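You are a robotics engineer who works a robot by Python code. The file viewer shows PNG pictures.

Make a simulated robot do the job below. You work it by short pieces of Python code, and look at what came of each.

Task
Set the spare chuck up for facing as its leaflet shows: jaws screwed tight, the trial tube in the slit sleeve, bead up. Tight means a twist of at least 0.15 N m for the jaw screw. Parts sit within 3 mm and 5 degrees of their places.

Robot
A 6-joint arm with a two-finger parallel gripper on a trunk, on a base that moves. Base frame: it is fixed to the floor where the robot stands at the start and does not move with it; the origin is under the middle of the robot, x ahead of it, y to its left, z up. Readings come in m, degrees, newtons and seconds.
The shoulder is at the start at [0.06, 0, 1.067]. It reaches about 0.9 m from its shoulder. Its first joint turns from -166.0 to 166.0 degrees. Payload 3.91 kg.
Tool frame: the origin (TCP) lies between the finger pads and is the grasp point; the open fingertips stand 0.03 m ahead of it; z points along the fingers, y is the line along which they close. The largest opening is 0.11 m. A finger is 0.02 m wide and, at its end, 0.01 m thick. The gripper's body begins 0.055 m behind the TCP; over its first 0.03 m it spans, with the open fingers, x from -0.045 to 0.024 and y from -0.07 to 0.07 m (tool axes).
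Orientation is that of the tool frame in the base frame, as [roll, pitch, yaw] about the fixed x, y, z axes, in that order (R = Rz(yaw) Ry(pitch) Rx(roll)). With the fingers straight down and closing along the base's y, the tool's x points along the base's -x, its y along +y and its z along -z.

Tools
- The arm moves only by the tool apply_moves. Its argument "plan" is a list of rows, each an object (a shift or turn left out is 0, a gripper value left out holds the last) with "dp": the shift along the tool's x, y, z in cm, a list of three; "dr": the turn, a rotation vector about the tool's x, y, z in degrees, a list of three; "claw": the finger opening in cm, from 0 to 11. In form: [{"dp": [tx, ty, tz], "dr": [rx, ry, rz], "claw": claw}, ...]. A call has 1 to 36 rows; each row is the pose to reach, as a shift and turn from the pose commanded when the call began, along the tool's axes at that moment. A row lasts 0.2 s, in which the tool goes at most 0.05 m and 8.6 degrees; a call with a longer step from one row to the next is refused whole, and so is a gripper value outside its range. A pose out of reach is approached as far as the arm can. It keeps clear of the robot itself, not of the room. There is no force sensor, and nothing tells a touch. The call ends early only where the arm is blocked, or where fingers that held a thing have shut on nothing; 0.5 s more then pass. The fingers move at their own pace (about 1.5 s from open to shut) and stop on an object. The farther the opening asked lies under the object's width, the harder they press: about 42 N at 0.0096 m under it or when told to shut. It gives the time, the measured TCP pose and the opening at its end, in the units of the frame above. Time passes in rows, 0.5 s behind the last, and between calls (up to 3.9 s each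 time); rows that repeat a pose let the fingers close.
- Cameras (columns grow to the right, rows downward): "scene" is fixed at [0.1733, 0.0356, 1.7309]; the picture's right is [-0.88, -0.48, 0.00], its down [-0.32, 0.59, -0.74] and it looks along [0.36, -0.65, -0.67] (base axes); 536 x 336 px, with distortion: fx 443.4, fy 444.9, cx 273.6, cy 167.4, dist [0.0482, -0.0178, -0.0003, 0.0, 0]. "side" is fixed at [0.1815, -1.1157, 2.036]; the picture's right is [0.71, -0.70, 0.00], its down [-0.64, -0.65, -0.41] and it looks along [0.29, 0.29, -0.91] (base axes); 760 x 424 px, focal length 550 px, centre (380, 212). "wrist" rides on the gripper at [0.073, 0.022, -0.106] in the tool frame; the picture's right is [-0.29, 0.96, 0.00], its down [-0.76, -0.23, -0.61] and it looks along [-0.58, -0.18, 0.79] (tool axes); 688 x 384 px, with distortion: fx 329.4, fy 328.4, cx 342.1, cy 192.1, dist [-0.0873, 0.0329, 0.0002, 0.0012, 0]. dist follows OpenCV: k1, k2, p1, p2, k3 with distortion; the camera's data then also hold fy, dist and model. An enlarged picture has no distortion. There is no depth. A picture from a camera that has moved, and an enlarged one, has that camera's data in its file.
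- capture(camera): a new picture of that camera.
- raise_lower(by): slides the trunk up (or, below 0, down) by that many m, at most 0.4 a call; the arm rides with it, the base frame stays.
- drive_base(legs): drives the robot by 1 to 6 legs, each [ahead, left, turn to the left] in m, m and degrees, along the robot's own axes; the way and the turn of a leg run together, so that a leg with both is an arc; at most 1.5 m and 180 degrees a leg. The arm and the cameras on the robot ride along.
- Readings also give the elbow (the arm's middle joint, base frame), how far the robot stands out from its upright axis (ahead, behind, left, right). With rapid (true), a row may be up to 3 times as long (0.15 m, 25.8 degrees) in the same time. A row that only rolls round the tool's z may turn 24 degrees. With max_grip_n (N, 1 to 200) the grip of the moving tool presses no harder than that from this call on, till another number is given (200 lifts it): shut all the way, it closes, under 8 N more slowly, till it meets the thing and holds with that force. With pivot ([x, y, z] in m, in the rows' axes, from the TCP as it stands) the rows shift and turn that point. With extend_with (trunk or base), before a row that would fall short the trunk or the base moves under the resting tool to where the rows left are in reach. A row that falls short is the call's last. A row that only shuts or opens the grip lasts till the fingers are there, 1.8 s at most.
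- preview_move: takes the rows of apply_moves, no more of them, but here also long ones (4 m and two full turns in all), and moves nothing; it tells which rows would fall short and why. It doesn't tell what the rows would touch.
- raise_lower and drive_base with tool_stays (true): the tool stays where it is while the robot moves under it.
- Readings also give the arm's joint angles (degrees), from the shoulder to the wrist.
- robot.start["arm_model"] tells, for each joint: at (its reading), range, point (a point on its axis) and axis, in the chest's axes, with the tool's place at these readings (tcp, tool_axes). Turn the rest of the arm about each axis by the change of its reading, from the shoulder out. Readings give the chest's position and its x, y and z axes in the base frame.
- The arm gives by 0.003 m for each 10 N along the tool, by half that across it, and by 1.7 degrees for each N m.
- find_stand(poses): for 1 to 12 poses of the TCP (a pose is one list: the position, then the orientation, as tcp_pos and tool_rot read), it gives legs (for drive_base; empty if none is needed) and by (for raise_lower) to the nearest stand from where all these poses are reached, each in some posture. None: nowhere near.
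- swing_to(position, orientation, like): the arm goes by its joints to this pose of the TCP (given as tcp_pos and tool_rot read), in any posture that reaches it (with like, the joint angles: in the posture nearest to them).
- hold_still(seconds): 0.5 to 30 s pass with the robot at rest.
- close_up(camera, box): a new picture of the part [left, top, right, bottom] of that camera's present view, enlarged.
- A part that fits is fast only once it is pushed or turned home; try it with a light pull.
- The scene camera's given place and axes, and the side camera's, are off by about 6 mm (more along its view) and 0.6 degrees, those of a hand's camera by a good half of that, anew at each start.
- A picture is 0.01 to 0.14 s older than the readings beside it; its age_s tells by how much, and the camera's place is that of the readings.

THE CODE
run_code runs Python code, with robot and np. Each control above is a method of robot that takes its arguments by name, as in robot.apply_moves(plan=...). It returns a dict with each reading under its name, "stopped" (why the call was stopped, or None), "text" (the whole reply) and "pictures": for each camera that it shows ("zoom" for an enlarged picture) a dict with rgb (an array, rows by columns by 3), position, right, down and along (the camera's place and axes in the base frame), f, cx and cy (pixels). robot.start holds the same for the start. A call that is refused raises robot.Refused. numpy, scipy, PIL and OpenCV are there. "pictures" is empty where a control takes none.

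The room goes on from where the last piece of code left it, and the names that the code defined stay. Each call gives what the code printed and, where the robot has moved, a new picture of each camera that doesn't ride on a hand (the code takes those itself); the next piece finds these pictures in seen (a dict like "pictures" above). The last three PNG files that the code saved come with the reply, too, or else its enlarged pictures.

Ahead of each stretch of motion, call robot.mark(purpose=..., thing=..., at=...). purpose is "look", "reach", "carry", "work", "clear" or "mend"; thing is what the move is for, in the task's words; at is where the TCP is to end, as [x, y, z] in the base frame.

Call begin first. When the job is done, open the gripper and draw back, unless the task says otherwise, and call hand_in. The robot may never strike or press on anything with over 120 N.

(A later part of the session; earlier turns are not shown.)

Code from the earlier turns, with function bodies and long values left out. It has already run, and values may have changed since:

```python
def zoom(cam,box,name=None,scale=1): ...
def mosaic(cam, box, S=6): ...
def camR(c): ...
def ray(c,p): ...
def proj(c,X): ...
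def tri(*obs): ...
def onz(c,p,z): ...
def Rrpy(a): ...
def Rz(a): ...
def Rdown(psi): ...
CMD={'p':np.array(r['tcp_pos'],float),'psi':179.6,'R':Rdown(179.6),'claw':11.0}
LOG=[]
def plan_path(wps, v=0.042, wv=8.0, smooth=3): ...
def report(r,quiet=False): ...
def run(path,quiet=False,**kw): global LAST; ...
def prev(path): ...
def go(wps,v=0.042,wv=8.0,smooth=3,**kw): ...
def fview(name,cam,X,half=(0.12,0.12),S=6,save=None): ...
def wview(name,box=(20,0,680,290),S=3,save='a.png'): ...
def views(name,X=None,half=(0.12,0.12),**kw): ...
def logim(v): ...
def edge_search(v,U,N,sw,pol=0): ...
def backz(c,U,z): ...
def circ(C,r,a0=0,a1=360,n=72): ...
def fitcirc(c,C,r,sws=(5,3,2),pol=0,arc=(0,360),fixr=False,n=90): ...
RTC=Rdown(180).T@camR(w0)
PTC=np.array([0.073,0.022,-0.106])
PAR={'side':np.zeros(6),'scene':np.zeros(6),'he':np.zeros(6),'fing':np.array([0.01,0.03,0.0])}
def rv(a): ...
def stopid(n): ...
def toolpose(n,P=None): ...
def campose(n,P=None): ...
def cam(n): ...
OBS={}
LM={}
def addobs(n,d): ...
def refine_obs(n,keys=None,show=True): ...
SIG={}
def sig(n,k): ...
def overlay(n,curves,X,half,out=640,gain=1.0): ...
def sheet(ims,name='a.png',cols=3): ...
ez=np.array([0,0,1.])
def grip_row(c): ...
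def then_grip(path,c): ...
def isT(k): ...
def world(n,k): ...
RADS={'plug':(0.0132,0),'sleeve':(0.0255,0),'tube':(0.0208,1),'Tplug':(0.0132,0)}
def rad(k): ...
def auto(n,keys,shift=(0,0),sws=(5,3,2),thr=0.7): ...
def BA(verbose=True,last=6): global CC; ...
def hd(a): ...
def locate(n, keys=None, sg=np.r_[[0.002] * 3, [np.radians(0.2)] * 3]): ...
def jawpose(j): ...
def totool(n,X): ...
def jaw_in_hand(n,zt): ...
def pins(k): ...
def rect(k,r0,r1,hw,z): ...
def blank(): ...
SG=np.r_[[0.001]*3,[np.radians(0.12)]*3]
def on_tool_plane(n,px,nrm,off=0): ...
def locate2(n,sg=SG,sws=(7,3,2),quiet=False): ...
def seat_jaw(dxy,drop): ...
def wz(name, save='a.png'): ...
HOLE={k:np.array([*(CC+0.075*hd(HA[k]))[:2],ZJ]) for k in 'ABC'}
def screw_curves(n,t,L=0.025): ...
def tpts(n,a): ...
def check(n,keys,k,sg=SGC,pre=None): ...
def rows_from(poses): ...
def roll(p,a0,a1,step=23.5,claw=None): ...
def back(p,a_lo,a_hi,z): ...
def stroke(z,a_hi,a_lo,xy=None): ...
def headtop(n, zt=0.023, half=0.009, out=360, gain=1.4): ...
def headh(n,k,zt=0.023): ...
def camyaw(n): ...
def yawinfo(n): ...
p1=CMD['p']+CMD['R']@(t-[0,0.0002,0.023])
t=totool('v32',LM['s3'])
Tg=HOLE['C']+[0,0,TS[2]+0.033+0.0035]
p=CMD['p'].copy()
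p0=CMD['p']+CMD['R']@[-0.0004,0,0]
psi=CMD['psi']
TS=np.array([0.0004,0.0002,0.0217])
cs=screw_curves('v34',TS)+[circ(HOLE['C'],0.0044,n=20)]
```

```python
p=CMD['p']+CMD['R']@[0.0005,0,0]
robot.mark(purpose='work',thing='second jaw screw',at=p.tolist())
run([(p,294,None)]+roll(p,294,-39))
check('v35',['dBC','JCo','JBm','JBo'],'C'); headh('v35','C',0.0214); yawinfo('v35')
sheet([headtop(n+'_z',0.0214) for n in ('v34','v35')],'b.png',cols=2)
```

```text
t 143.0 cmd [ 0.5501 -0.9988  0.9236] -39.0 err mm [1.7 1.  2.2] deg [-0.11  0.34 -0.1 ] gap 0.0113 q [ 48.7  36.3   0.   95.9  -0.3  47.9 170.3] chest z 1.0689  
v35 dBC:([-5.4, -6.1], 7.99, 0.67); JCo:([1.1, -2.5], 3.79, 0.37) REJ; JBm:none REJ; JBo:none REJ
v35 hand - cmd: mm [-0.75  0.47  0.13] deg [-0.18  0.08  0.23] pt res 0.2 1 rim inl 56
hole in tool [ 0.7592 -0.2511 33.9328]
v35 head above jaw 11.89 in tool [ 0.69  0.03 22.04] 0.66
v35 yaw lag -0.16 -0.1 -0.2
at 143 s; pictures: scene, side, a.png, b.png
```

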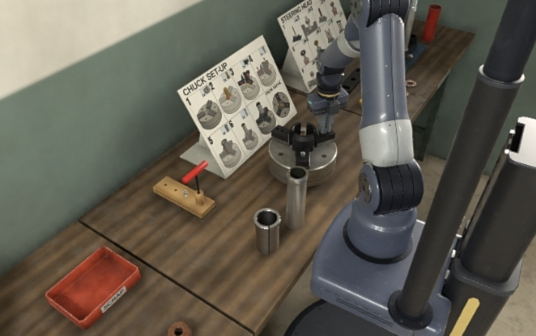

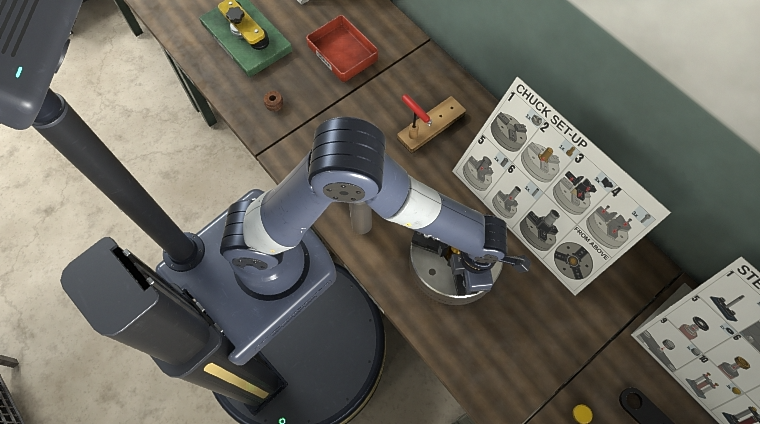

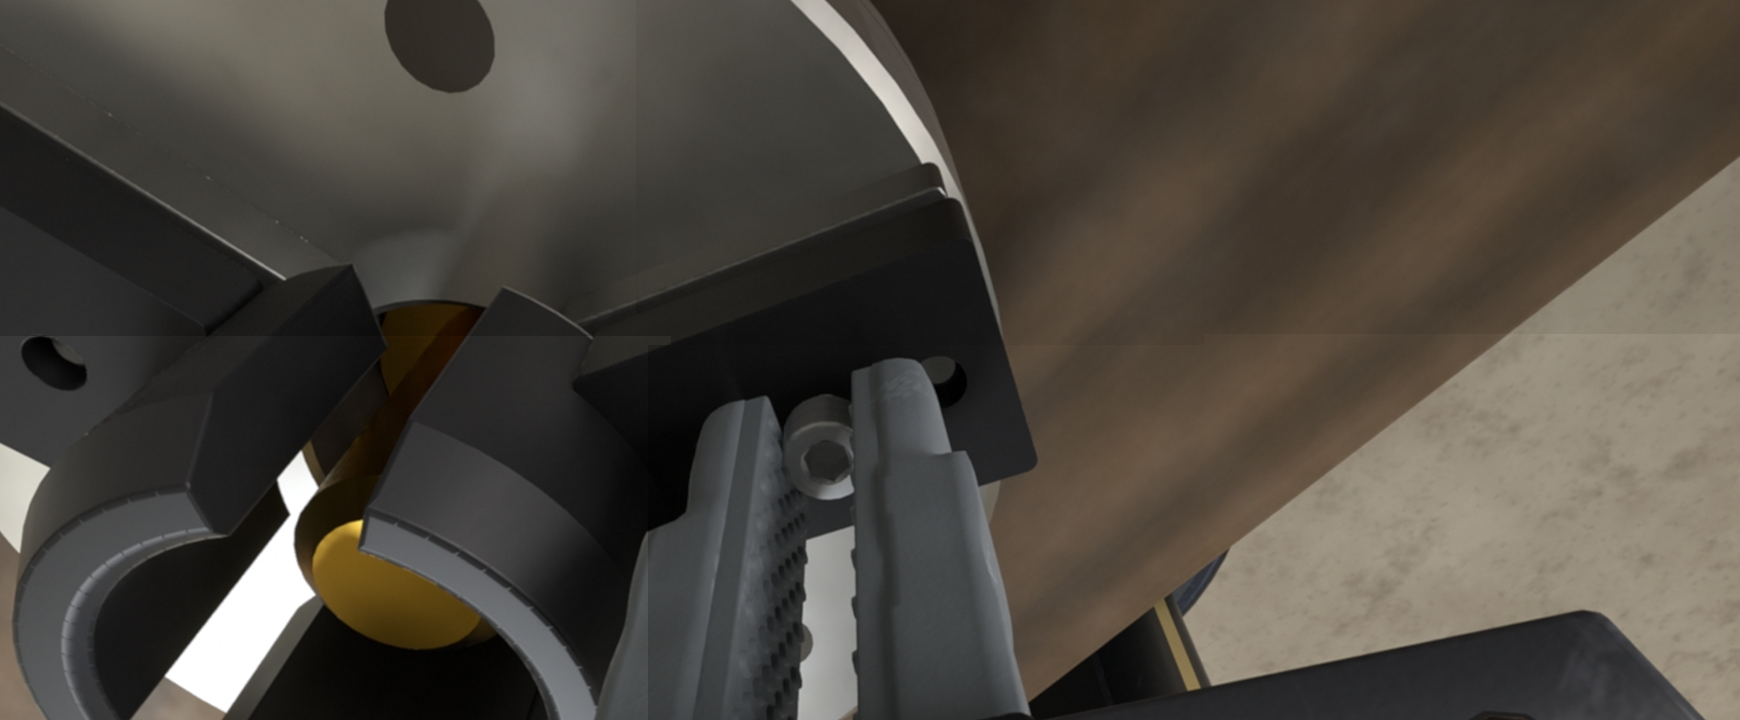

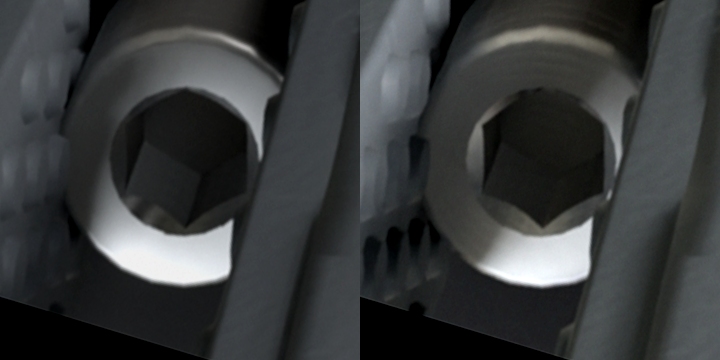

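```python
ims=[headtop('v35_z',0.022)]
for i,z in enumerate((0.9240,0.9234,0.9228,0.9225)):
    run(stroke(z,301,-39)); n=f'v{36+i}'
    check(n,['dBC','JBi'],'C',pre=[-0.0003,0.0003,-0.001,0,0,0]); headh(n,'C',0.022); yawinfo(n); ims.append(headtop(n+'_z',0.022))
sheet(ims,'b.png',cols=5)
```

```text
t 151.2 cmd [ 0.5501 -0.9988  0.924 ] -39.0 err mm [ 1.5 -0.3  1.6] deg [0.06 0.08 0.1 ] gap 0.0116 q [ 48.7  36.3   0.   96.   -0.2  47.7 170. ] chest z 1.0689  
v36 dBC:([-1.6, -4.5], 7.96, 0.67); JBi:([0.4, -2.4], 4.26, 0.79)
v36 hand - cmd: mm [-0.5   0.9  -0.25] deg [-0.05  0.24 -0.2 ] pt res 0.5 2 rim inl 25
hole in tool [ 0.9534  0.2359 33.9342]
v36 head above jaw 11.88 in tool [ 0.87  0.45 22.06] 0.54
v36 yaw lag 0.04 0.1 0.03
t 159.4 cmd [ 0.5501 -0.9988  0.9234] -39.0 err mm [ 0.9 -0.  -0.6] deg [ 0.14  0.01 -0.  ] gap 0.0116 q [ 48.8  36.6   0.   95.8   0.1  47.8 169.8] chest z 1.0689  
v37 dBC:([-0.9, -1.7], 7.98, 0.7); JBi:([1.7, 0.7], 4.26, 0.82)
v37 hand - cmd: mm [-0.19  0.94 -0.21] deg [-0.26  0.31 -0.28] pt res 0.6 2 rim inl 29
hole in tool [ 0.693   0.3481 33.3818]
v37 head above jaw 11.56 in tool [ 0.75  0.21 21.82] 0.66
v37 yaw lag 0.04 -0.0 -0.07
t 167.7 cmd [ 0.5501 -0.9988  0.9228] -39.0 err mm [ 0.5  0.5 -0.5] deg [-0.01  0.14 -0.2 ] gap 0.0112 q [ 48.7  36.5   0.   96.   -0.2  47.5 170.3] chest z 1.0689  
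v38 dBC:([-4.5, -4.3], 7.99, 0.68); JBi:([-1.3, 0.3], 4.28, 0.8)
v38 hand - cmd: mm [-0.68  0.83 -0.86] deg [ 0.21  0.24 -0.41] pt res 0.5 2 rim inl 21
hole in tool [ 1.1376  0.1843 32.121 ]
v38 head above jaw 11.92 in tool [ 0.95  0.56 20.2 ] 0.3
v38 yaw lag -0.22 -0.2 -0.26
t 176.0 cmd [ 0.5501 -0.9988  0.9225] -39.0 err mm [ 1.7  0.7 -0.7] deg [-0.01  0.14 -0.1 ] gap 0.012 q [ 48.7  36.6   0.   96.   -0.2  47.4 170.2] chest z 1.0689  
v39 dBC:([-3.1, -1.1], 7.98, 0.71); JBi:([0.7, 2.9], 4.28, 0.86)
v39 hand - cmd: mm [-0.31  0.66 -0.64] deg [ 0.06  0.31 -0.4 ] pt res 0.6 2 rim inl 19
hole in tool [ 0.7163  0.1924 32.0434]
v39 head above jaw 11.48 in tool [ 0.84 -0.3  20.56] 0.24
v39 yaw lag -0.21 -0.1 -0.16
at 176 s; pictures: scene, side, a.png, b.png
```

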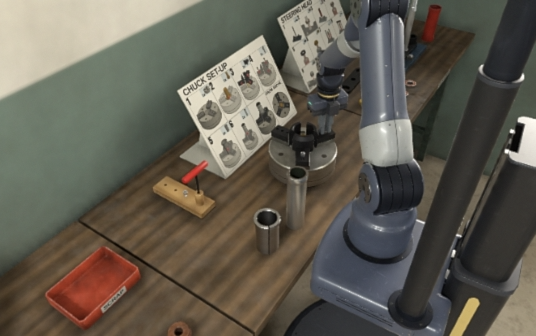

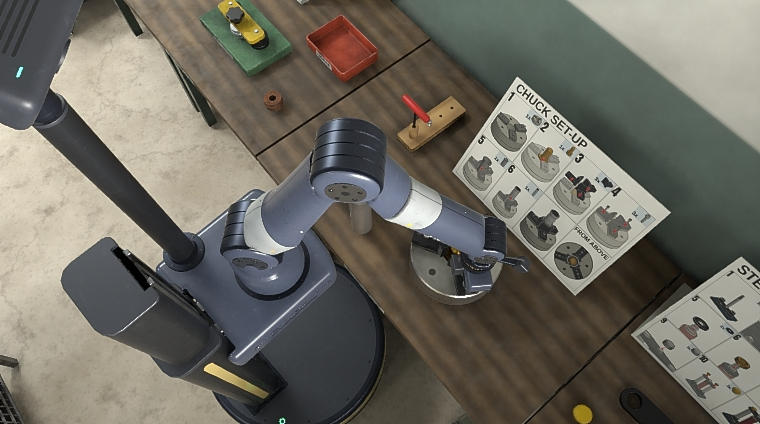

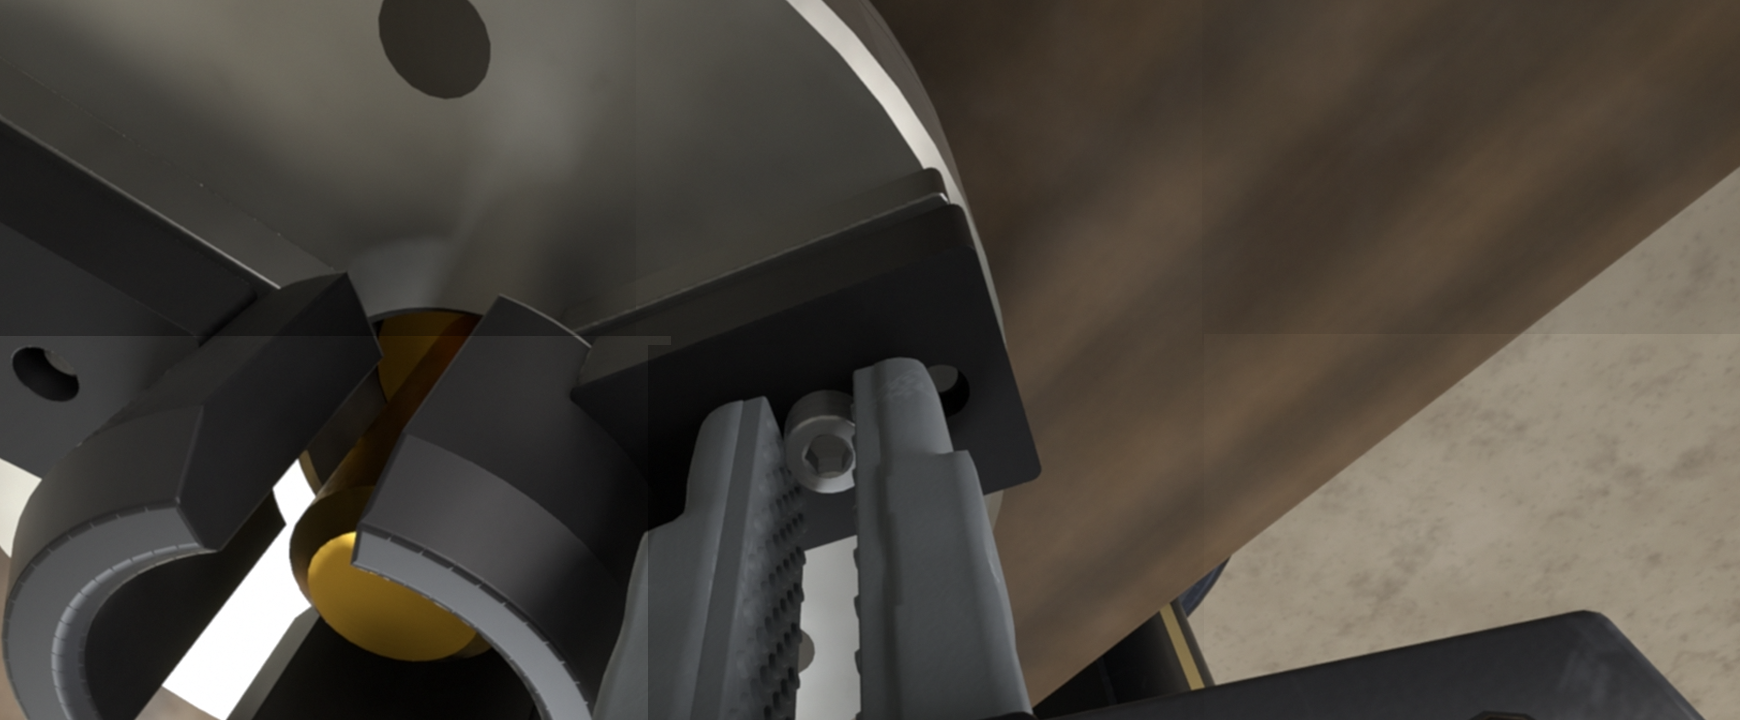

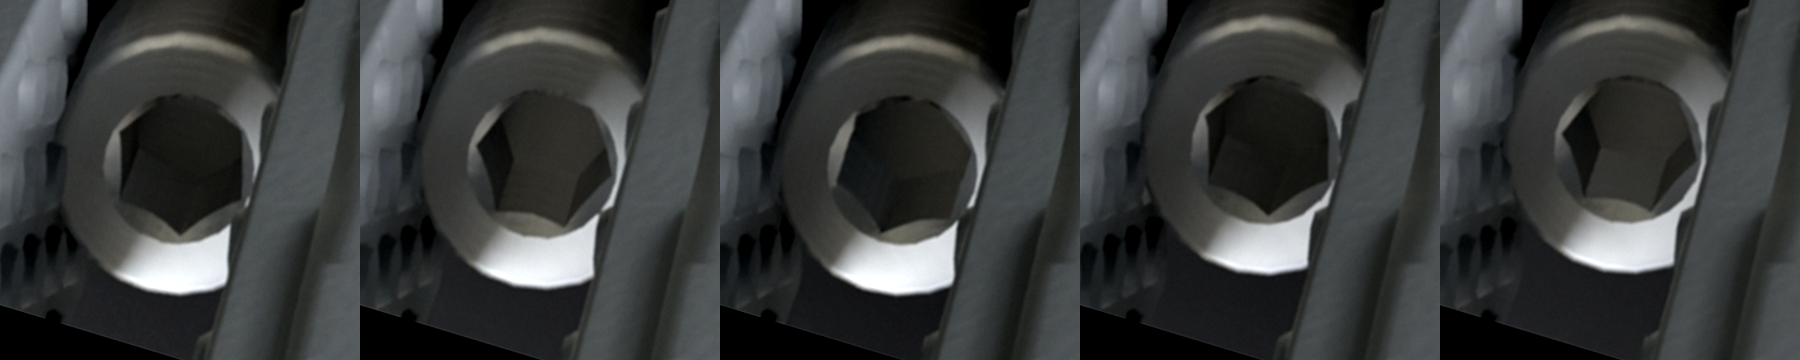

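```python
for n in ('v38','v39'): headh(n,'C',0.0245)
fview('v39_scene','scene',HOLE['C']+[0,0,0.02],half=(0.12,0.12))
ims=[]
for k in 'CA':
    cs=[circ(HOLE[k]+[0,0,0.008],0.0064,n=24),circ(HOLE[k],0.0065,n=24)]
    ims.append(overlay('v39_scene',cs,HOLE[k]+[0,0,0.004],0.012,gain=1.5,out=500))
sheet(ims,'b.png',cols=2)
```

```text
v38 head above jaw 9.34 in tool [ 1.1   0.13 22.78] 0.6
v39 head above jaw 8.36 in tool [ 0.64  0.33 23.68] 0.57
at 176 s; pictures: b.png
```

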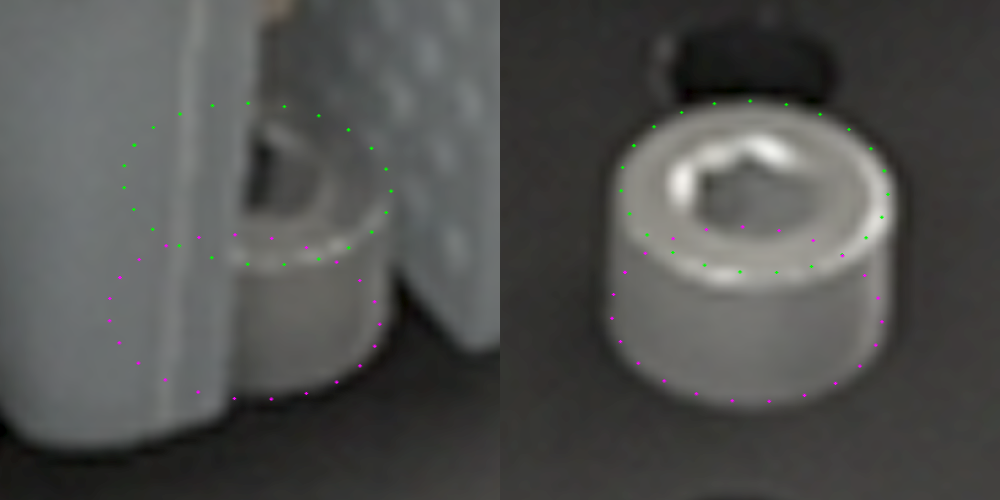

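```python
run(stroke(0.9222,260,70))
check('v40',['dBC','dCA','JCi'],'C',pre=[-0.0003,0.0003,-0.0005,0,0,0]); yawinfo('v40')
sheet([headtop(n+'_z',0.0235) for n in ('v39','v40')],'b.png',cols=2)
```

```text
t 182.6 cmd [ 0.5501 -0.9988  0.9222] 70.0 err mm [1.1 0.4 1.8] deg [ 0.09 -0.03  0.2 ] gap 0.0121 q [48.7 36.5  0.  95.9  0.1 47.7 60.6] chest z 1.0688  
v40 dBC:([-2.6, 1.8], 7.94, 1.0); dCA:([-0.7, -2.7], 7.95, 0.94); JCi:([-6.4, 0.9], 3.39, 0.46) REJ
v40 hand - cmd: mm [-0.12 -0.21 -0.34] deg [ 0.28 -0.13  0.27] pt res 0.8 2 rim inl 80
hole in tool [ 0.1312 -0.0517 32.0487]
v40 yaw lag 0.11 0.2 0.23
at 183 s; pictures: scene, side, a.png, b.png
```

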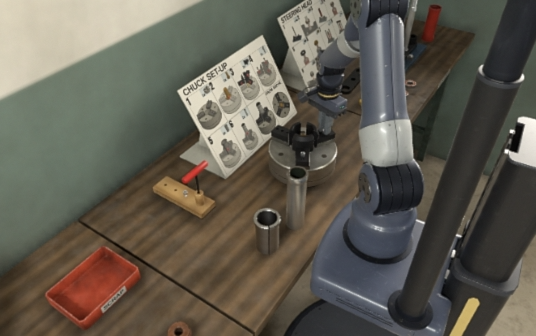

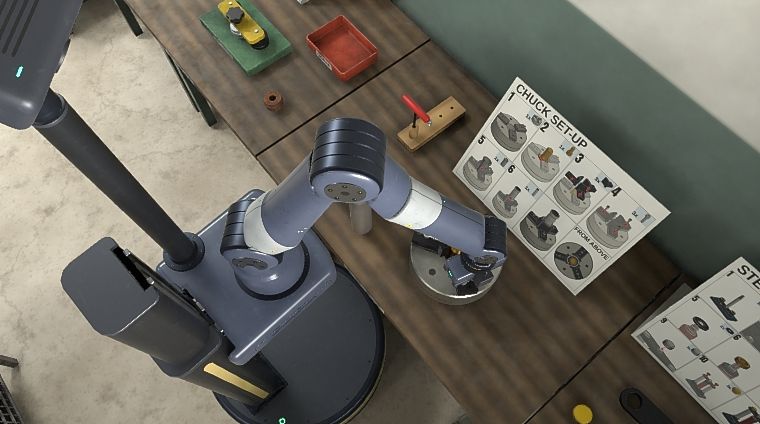

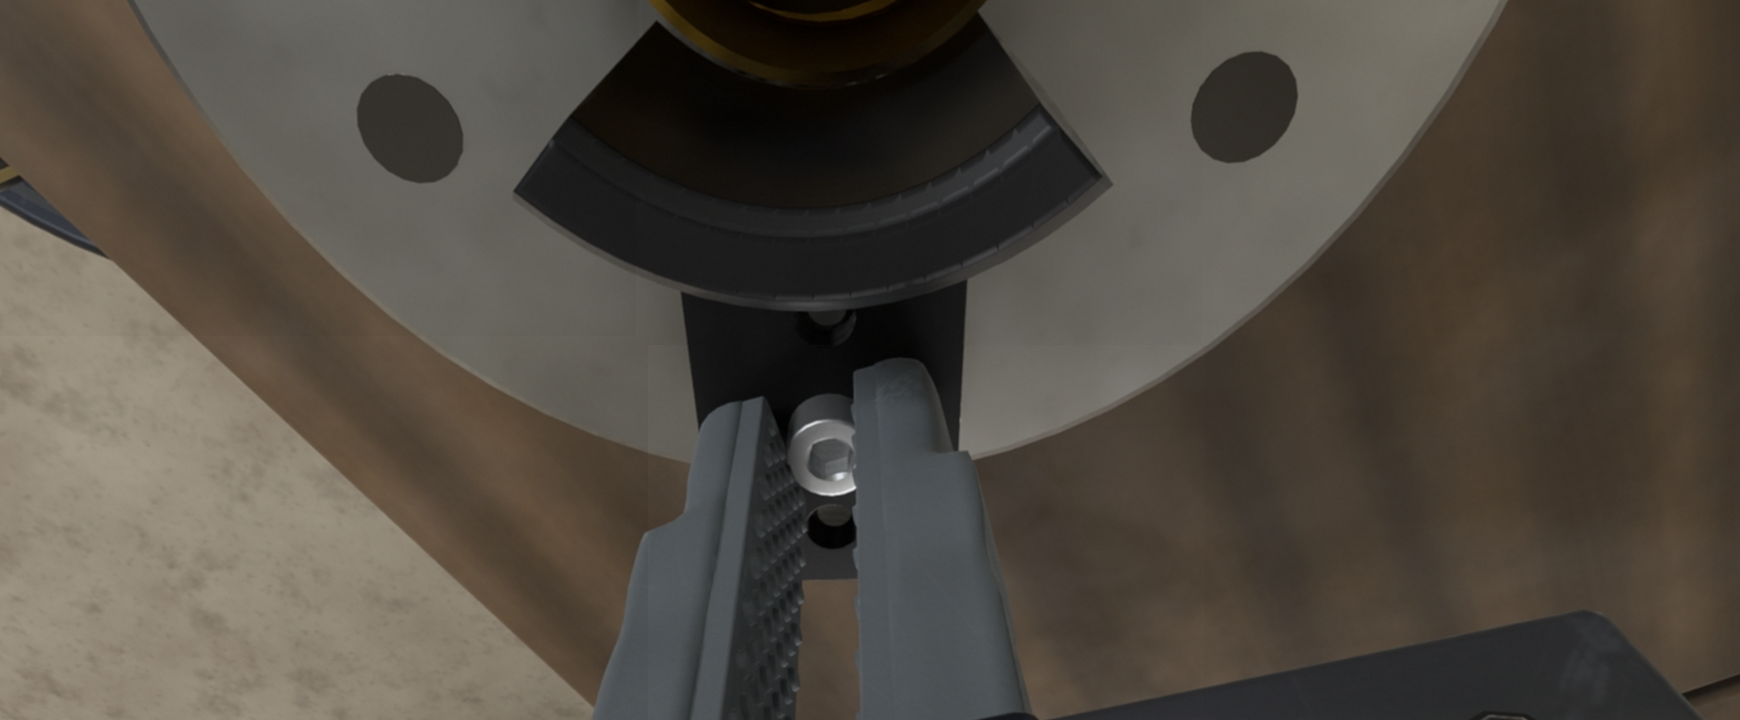

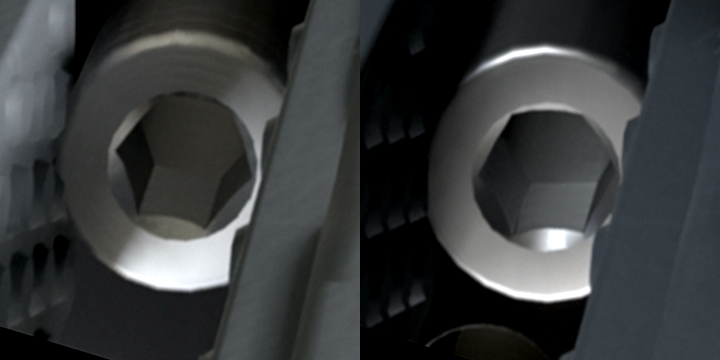

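```python
def box_edges(c0,A,h):
    s=[(-1,-1,-1),(1,-1,-1),(1,1,-1),(-1,1,-1),(-1,-1,-1),(-1,-1,1),(1,-1,1),(1,1,1),(-1,1,1),(-1,-1,1)]
    s2=[(1,-1,-1),(1,-1,1),(1,1,1),(1,1,-1),(-1,1,-1),(-1,1,1)]
    return [c0+(np.array(t)*h)@A.T for t in (s,s2)]
cc=PTC-0.015*RTC[:,2]+np.array([-0.001,0.001,0.001])
E=box_edges(cc,RTC,np.array([0.015,0.015,0.015]))
ims=[]
for n in ('v3_scene','v8_scene','v6_scene','v18_side','v1_scene'):
    ims.append(overlay(n,[tpts(n,e) for e in E]+[tpts(n,circ([0,0,-0.105],0.04,n=40))],tpts(n,cc*[0.7,0.7,1]),0.07,out=520,gain=1.3))
c=cam('side0');s_=cam('scene0')
Ha=tri((c,(803,64)),(s_,(264,428)))[0]; Hb=tri((c,(951,214)),(s_,(398,313)))[0]; print(Ha,Hb)
u=(Ha-Hb)/np.linalg.norm(Ha-Hb); e1=np.cross(u,ez); e1/=np.linalg.norm(e1); e2=np.cross(u,e1); an=np.radians(np.linspace(0,360,25))
ring=lambda P,r:P+r*(np.outer(np.cos(an),e1)+np.outer(np.sin(an),e2))
ims.append(overlay('side0',[ring(Ha-0.005*u,0.009),ring(Hb+0.005*u,0.009)],(Ha+Hb)/2,0.06,out=520))
sheet(ims)
```

```text
[ 0.7719 -0.5899  0.9243] [ 0.7637 -0.68    0.924 ]
at 183 s; pictures: a.png
```

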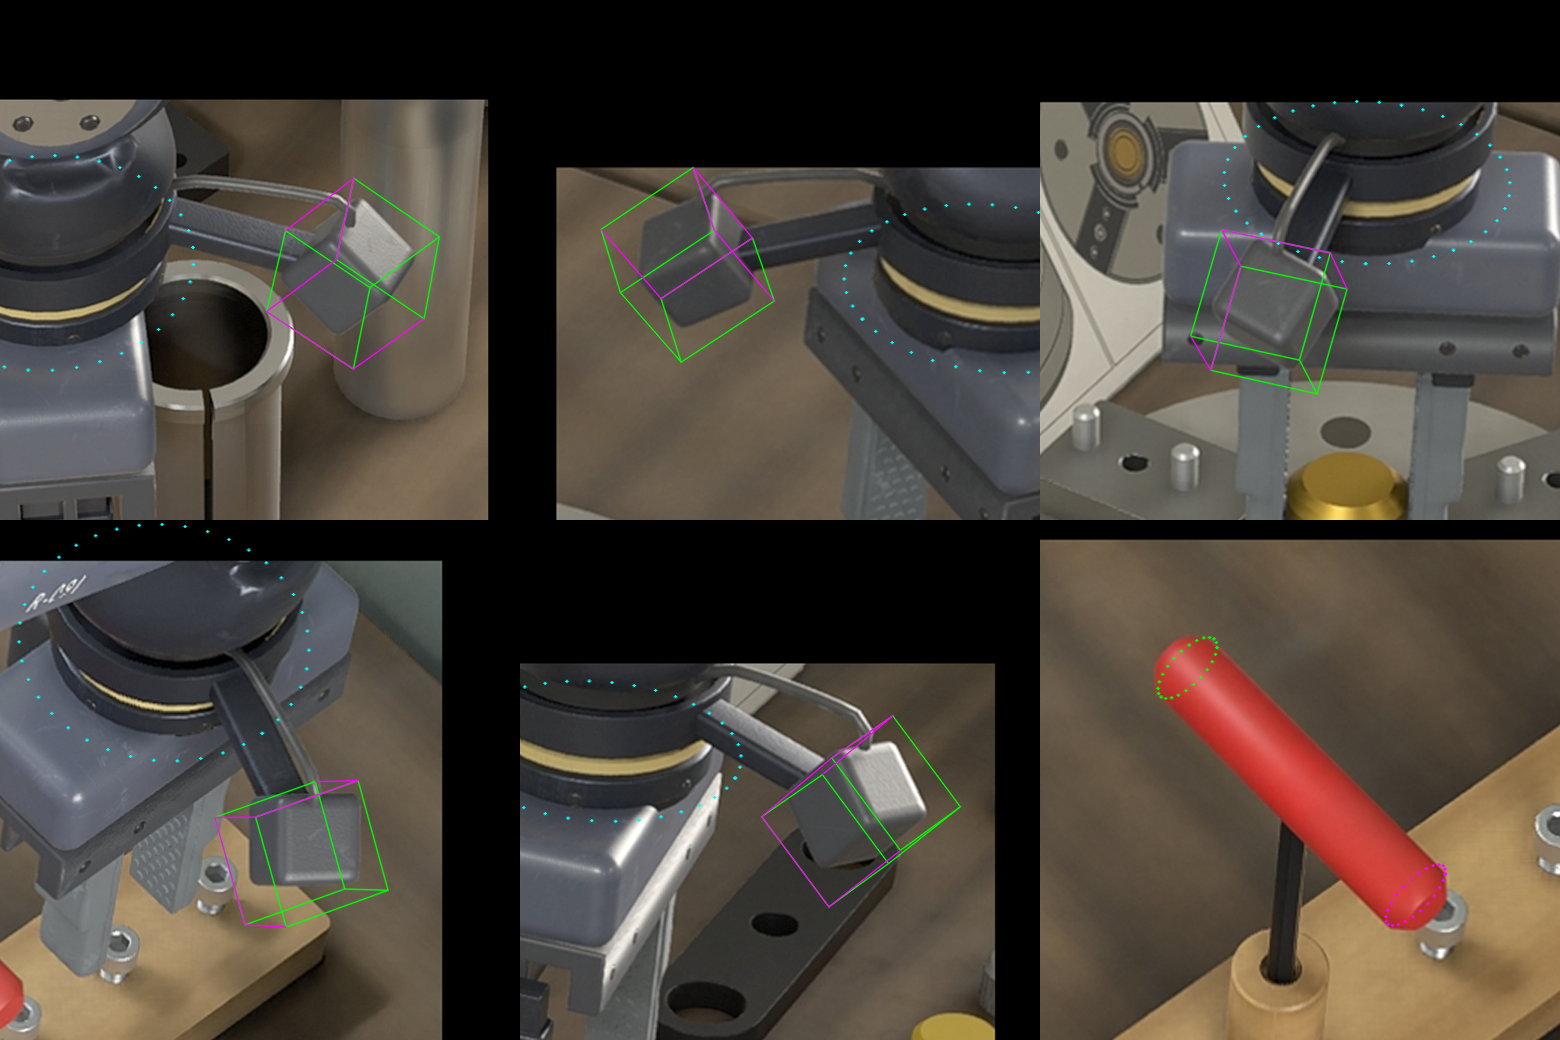

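```python
def dbox(P,c0,A,h): q=np.abs((P-c0)@A)-h; return np.linalg.norm(np.maximum(q,0),axis=1).min()
g=LM['s1']+[0,0,0.0235]; HP=Ha+np.linspace(0,1,50)[:,None]*(Hb-Ha)
pc=PTC+PAR['he'][:3]
for psi in (160,165,170,175,180,185,190):
  for dz in (0,0.015,0.03):
    P=(HP-g-dz*ez)@Rdown(psi); tgt=np.array([0,0,0.0235+dz]); d=(tgt-pc)/np.linalg.norm(tgt-pc)
    print(psi,dz,'cam',round((dbox(P,cc,RTC,0.015)-0.009)*1000,1),'body',round((dbox(P,np.array([-0.0105,0,-0.08]),np.eye(3),np.array([0.0345,0.07,0.025]))-0.009)*1000,1),'sight',round((np.linalg.norm(np.cross(P-pc,d),axis=1).min()-0.009)*1000,1))
```

```text
160 0 cam 11.6 body 8.1 sight -7.9
160 0.015 cam 23.7 body 8.1 sight -2.9
160 0.03 cam 37.1 body 8.2 sight 1.5
165 0 cam 12.3 body 13.0 sight -7.2
165 0.015 cam 24.3 body 13.0 sight -5.2
165 0.03 cam 37.5 body 13.1 sight -0.7
170 0 cam 14.1 body 17.5 sight -5.2
170 0.015 cam 25.8 body 17.5 sight -7.2
170 0.03 cam 38.6 body 17.6 sight -2.5
175 0 cam 16.4 body 21.3 sight -3.5
175 0.015 cam 28.1 body 21.3 sight -8.6
175 0.03 cam 40.4 body 21.4 sight -4.0
180 0 cam 18.3 body 17.1 sight -2.2
180 0.015 cam 30.1 body 17.1 sight -7.7
180 0.03 cam 42.1 body 17.2 sight -5.2
185 0 cam 19.8 body 12.6 sight -1.3
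185 0.015 cam 31.7 body 12.6 sight -7.1
185 0.03 cam 43.6 body 12.6 sight -5.8
190 0 cam 21.0 body 7.7 sight -0.8
190 0.015 cam 32.9 body 7.7 sight -6.7
190 0.03 cam 44.8 body 7.8 sight -6.4
at 183 s; pictures: none, as the robot has not moved
```

```python
for key in [kk for kk in OBS if kk[0] in [f'v{i}' for i in range(34,41)]]: del OBS[key]
p=CMD['p'].copy()
robot.mark(purpose='clear',thing='second jaw screw',at=[*p[:2],0.99])
run(grip_row(1.9))
g=LM['s1']+[0,0,0.0228]-np.array([0.0,0.0008,0.0006])
robot.mark(purpose='reach',thing='third jaw screw',at=g.tolist())
run(plan_path([([*p[:2],0.94],71,None,0.015),([*p[:2],1.0],80,None,0.03),([*g[:2],1.005],176,2.6),([*g[:2],0.96],180,None,0.035),([*g[:2],0.88],180,None,0.035),(g+[0,0,0.008],180,None,0.016),(g,180,None,0.006)],smooth=2,wv=8.4))
views('v41',X=LM['s1']+[0,0,0.05])
```

```text
t 183.2 cmd [ 0.5501 -0.9988  0.9222] 70.0 err mm [ 2.6 -0.2  1.1] deg [0.13 0.06 0.2 ] gap 0.019 q [48.7 36.5  0.  95.7  0.1 47.8 60.6] chest z 1.0689  
t 189.0 cmd [ 0.8221 -0.6408  0.8398] 180.0 err mm [0.1 1.8 2.7] deg [ 0.1  0.3 -0. ] gap 0.0261 q [-4.5 59.9  0.  67.6  0.2 52.8  4.1] chest z 1.0665
at 189 s; pictures: scene, side, a.png, b.png
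```

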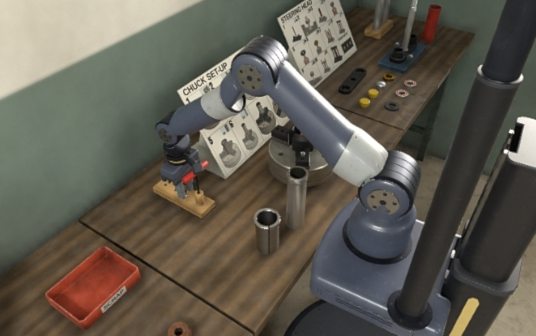

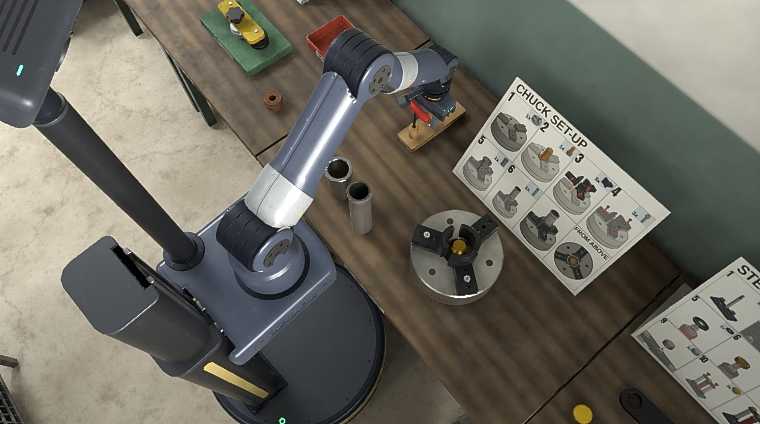

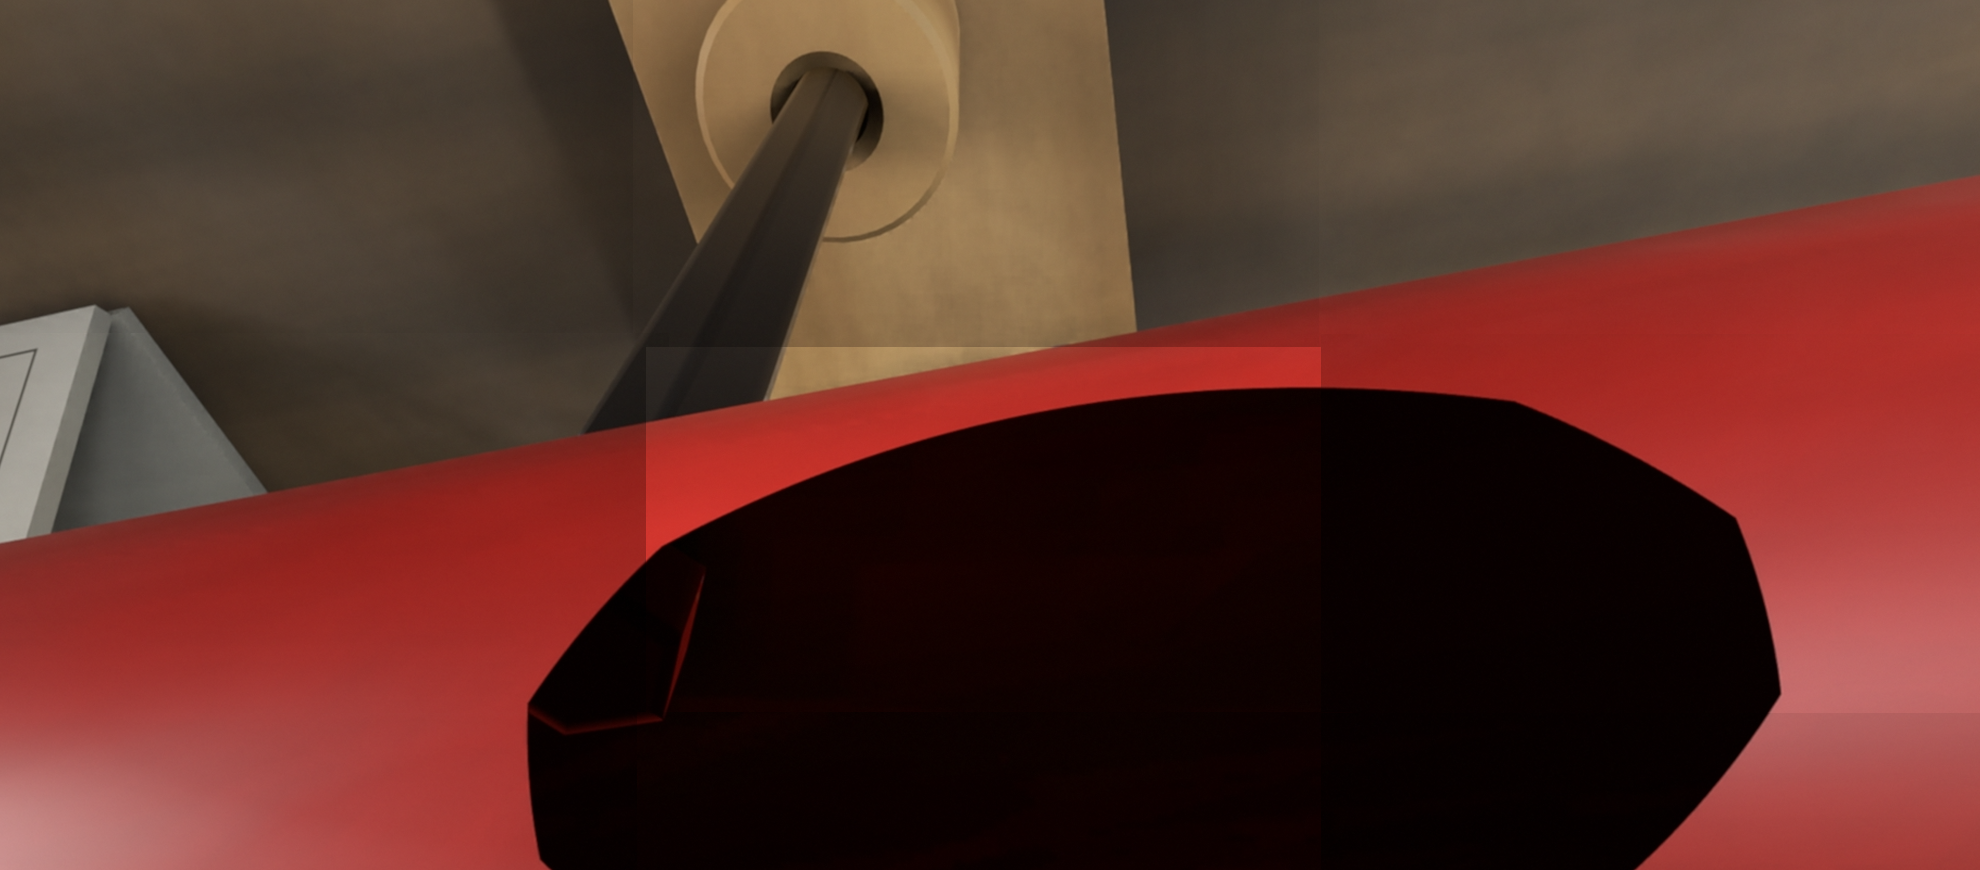

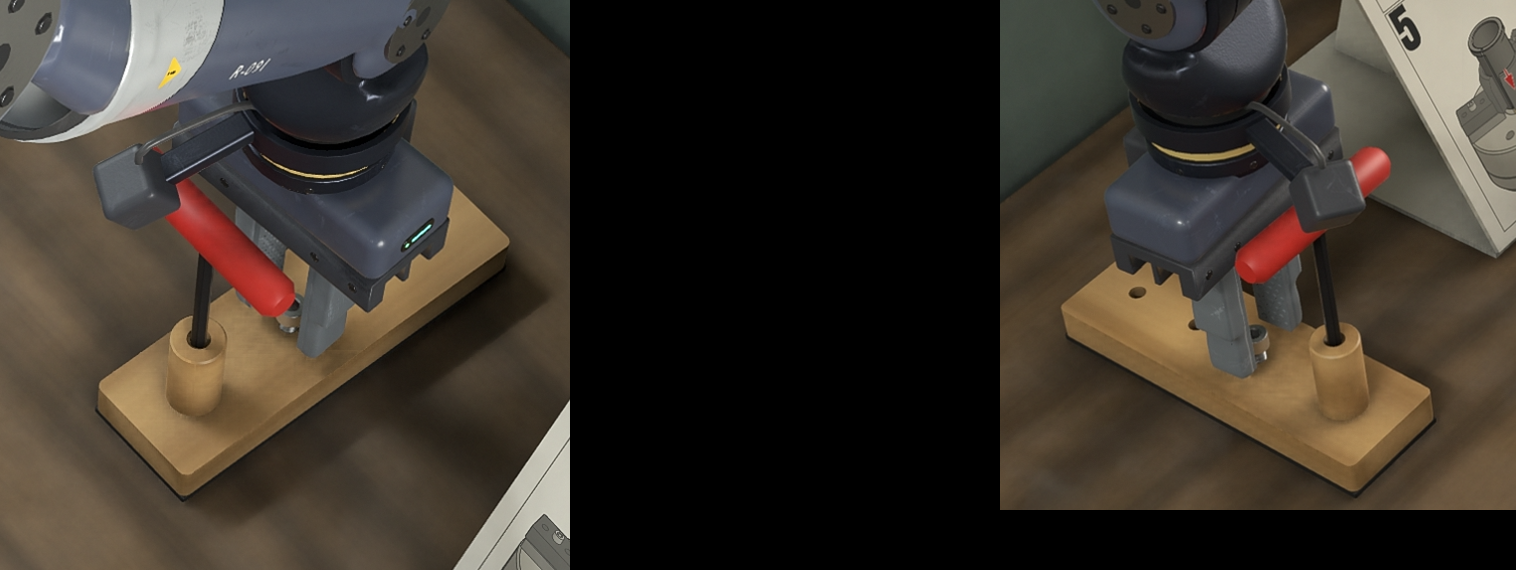

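```python
RADS['post']=(0.005,0)
for n in ('v18','v19','side0','scene0','v2'):
    auto(n,['post'],sws=(6,3,2),thr=0.5); SIG[n,'post']=0.5
sd=BA(last=0); print(LM['post'],sd['post'])
for k in 'ABC': HOLE[k]=LM['J'+k+'m'].copy()
addobs('v41',dict(post=(827,110),leaf=(96,305))); refine_obs('v41',['post']); SIG['v41','post']=0.7
locate('v41',sg=np.r_[[0.0015]*3,[np.radians(0.15)]*3]); print(totool('v41',LM['s1'])*1000)
g_=0.013
fing=[tpts('v41',[[0.01,sy*g_,0.03],[0.01,sy*(g_+0.01),0.03],[-0.01,sy*(g_+0.01),0.03],[-0.01,sy*g_,0.03],[0.01,sy*g_,0.03]]) for sy in (1,-1)]
fing18=[tpts('v18',[[0.01,sy*g_,0.03],[0.01,sy*(g_+0.01),0.03],[-0.01,sy*(g_+0.01),0.03],[-0.01,sy*g_,0.03],[0.01,sy*g_,0.03]]) for sy in (1,-1)]
sheet([overlay(n,fing,LM['s1'],0.035,out=480,gain=1.3) for n in ('v41_side','v41_scene')]+[overlay(n,fing18,LM['s2'],0.035,out=480,gain=1.3) for n in ('v18_side','v18_scene')],cols=4)
```

```text
v18 post:([-0.5, 1.5], 5.1, 0.74)
v19 post:([-0.5, 2.8], 5.1, 0.77)
side0 post:([-0.1, -1.0], 5.11, 0.82)
scene0 post:([-0.6, -0.4], 4.99, 0.86)
v2 post:([0.5, 1.0], 4.92, 0.83)
he [-2.1576  1.8639  5.2844] [-0.0586 -0.239  -0.0565] sd [0.2131 0.1487 0.6316] [0.049  0.0635 0.0458]
fing [0.0098 0.0295 0.001 ] G [0.0168 0.0277] [0.057  0.0449]
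CC [ 593.0787 -937.972   857.7013]
[ 0.768  -0.6353  0.8443] [0.0003 0.0003 0.0007]
v41 post [-0.4  4. ] 5.1 0.78
v41 hand - cmd: mm [-0.08 -0.54 -1.32] deg [ 0.08  0.04 -0.12] res 0.9 2
[-0.3166  0.9816 21.5895]
at 189 s; pictures: a.png
```

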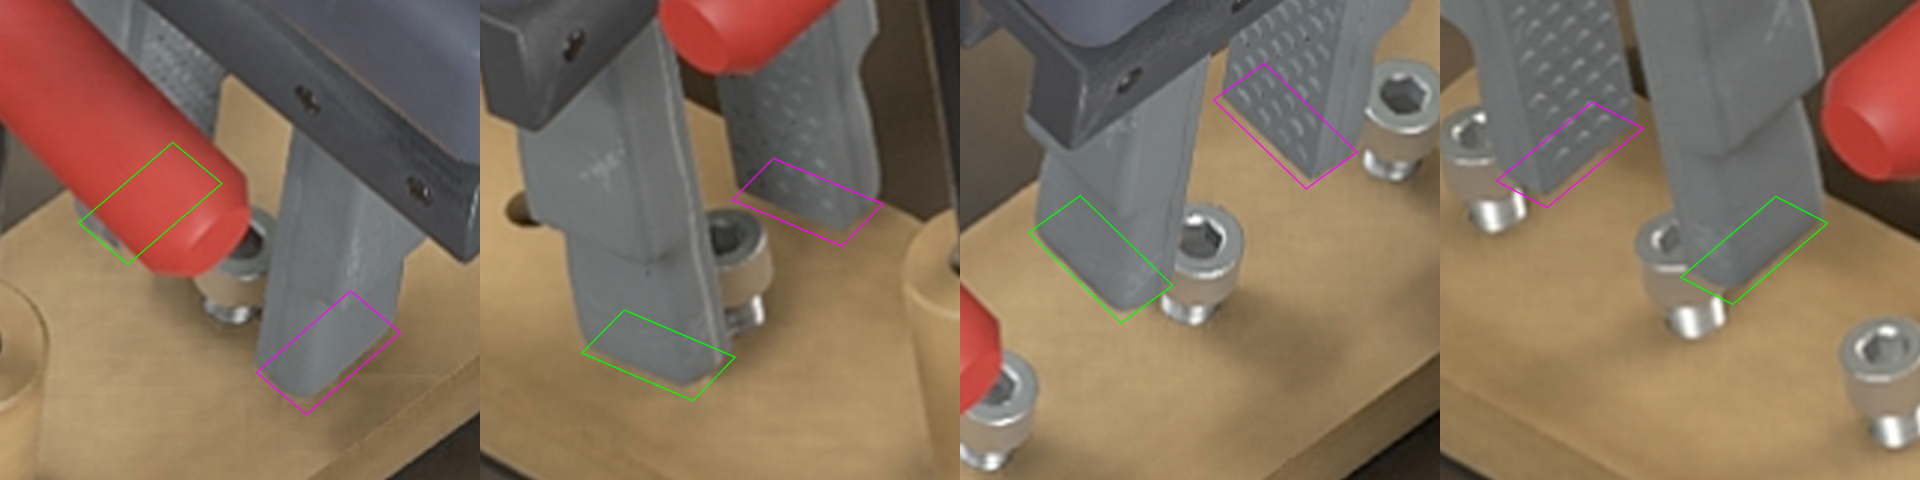

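```python
del OBS['v41','post'],OBS['v41','leaf']
run(grip_row(0.2))
TS=np.array([-0.0003,0.0002,0.0227])
Tg=HOLE['B']+[0,0,TS[2]+0.033+0.0045]; p=CMD['p'].copy()
robot.mark(purpose='carry',thing='third jaw screw',at=(HOLE['B']+[0,0,0.037]).tolist())
go([(p+[0,0,0.03],180,None,0.012),([*p[:2],0.93],180,None,0.035),([p[0]-0.003,p[1]-0.012,1.005],200,None),([*Tg[:2],1.005],308,None),(Tg+[0,0,0.01],316,None,0.02),(Tg,316,None,0.006)],smooth=2,wv=8.4)
check('v42',['dBC','dAB','JBo','JCi'],'B',sg=SG)
fview('v42_scene','scene',HOLE['B']+[0,0,0.02],half=(0.05,0.05));fview('v42_side','side',HOLE['B']+[0,0,0.02],half=(0.05,0.05))
cs=screw_curves('v42',TS)+[circ(HOLE['B'],0.0044,n=20)]
sheet([overlay(n,cs,HOLE['B']+[0,0,0.018],0.022,gain=1.3) for n in ('v42_z','v42_scene','v42_side')],'b.png')
```

```text
t 189.8 cmd [ 0.8221 -0.6408  0.8398] 180.0 err mm [0.2 1.7 2.8] deg [ 0.1  0.4 -0. ] gap 0.012 q [-4.5 59.9  0.  67.5  0.1 52.9  4.1] chest z 1.0665  
t 195.3 cmd [ 0.6673 -0.9444  0.9497] 316.0 err mm [1.9 0.5 1.1] deg [-0.   0.  -0.1] gap 0.012 q [  33.5   39.5    0.    84.    -0.1   56.4 -169.6] chest z 1.0659  
v42 dBC:([-3.5, -3.6], 7.94, 0.99); dAB:([-2.5, -1.2], 8.02, 0.66); JBo:([-4.0, -3.2], 4.3, 0.77); JCi:([-4.5, -4.8], 4.14, 0.84)
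v42 hand - cmd: mm [-0.67  0.29  0.27] deg [-0.16  0.1  -0.05] pt res 3.6 4 rim inl 39
hole in tool [ 0.6399 -0.4581 60.4728]
at 195 s; pictures: scene, side, a.png, b.png
```

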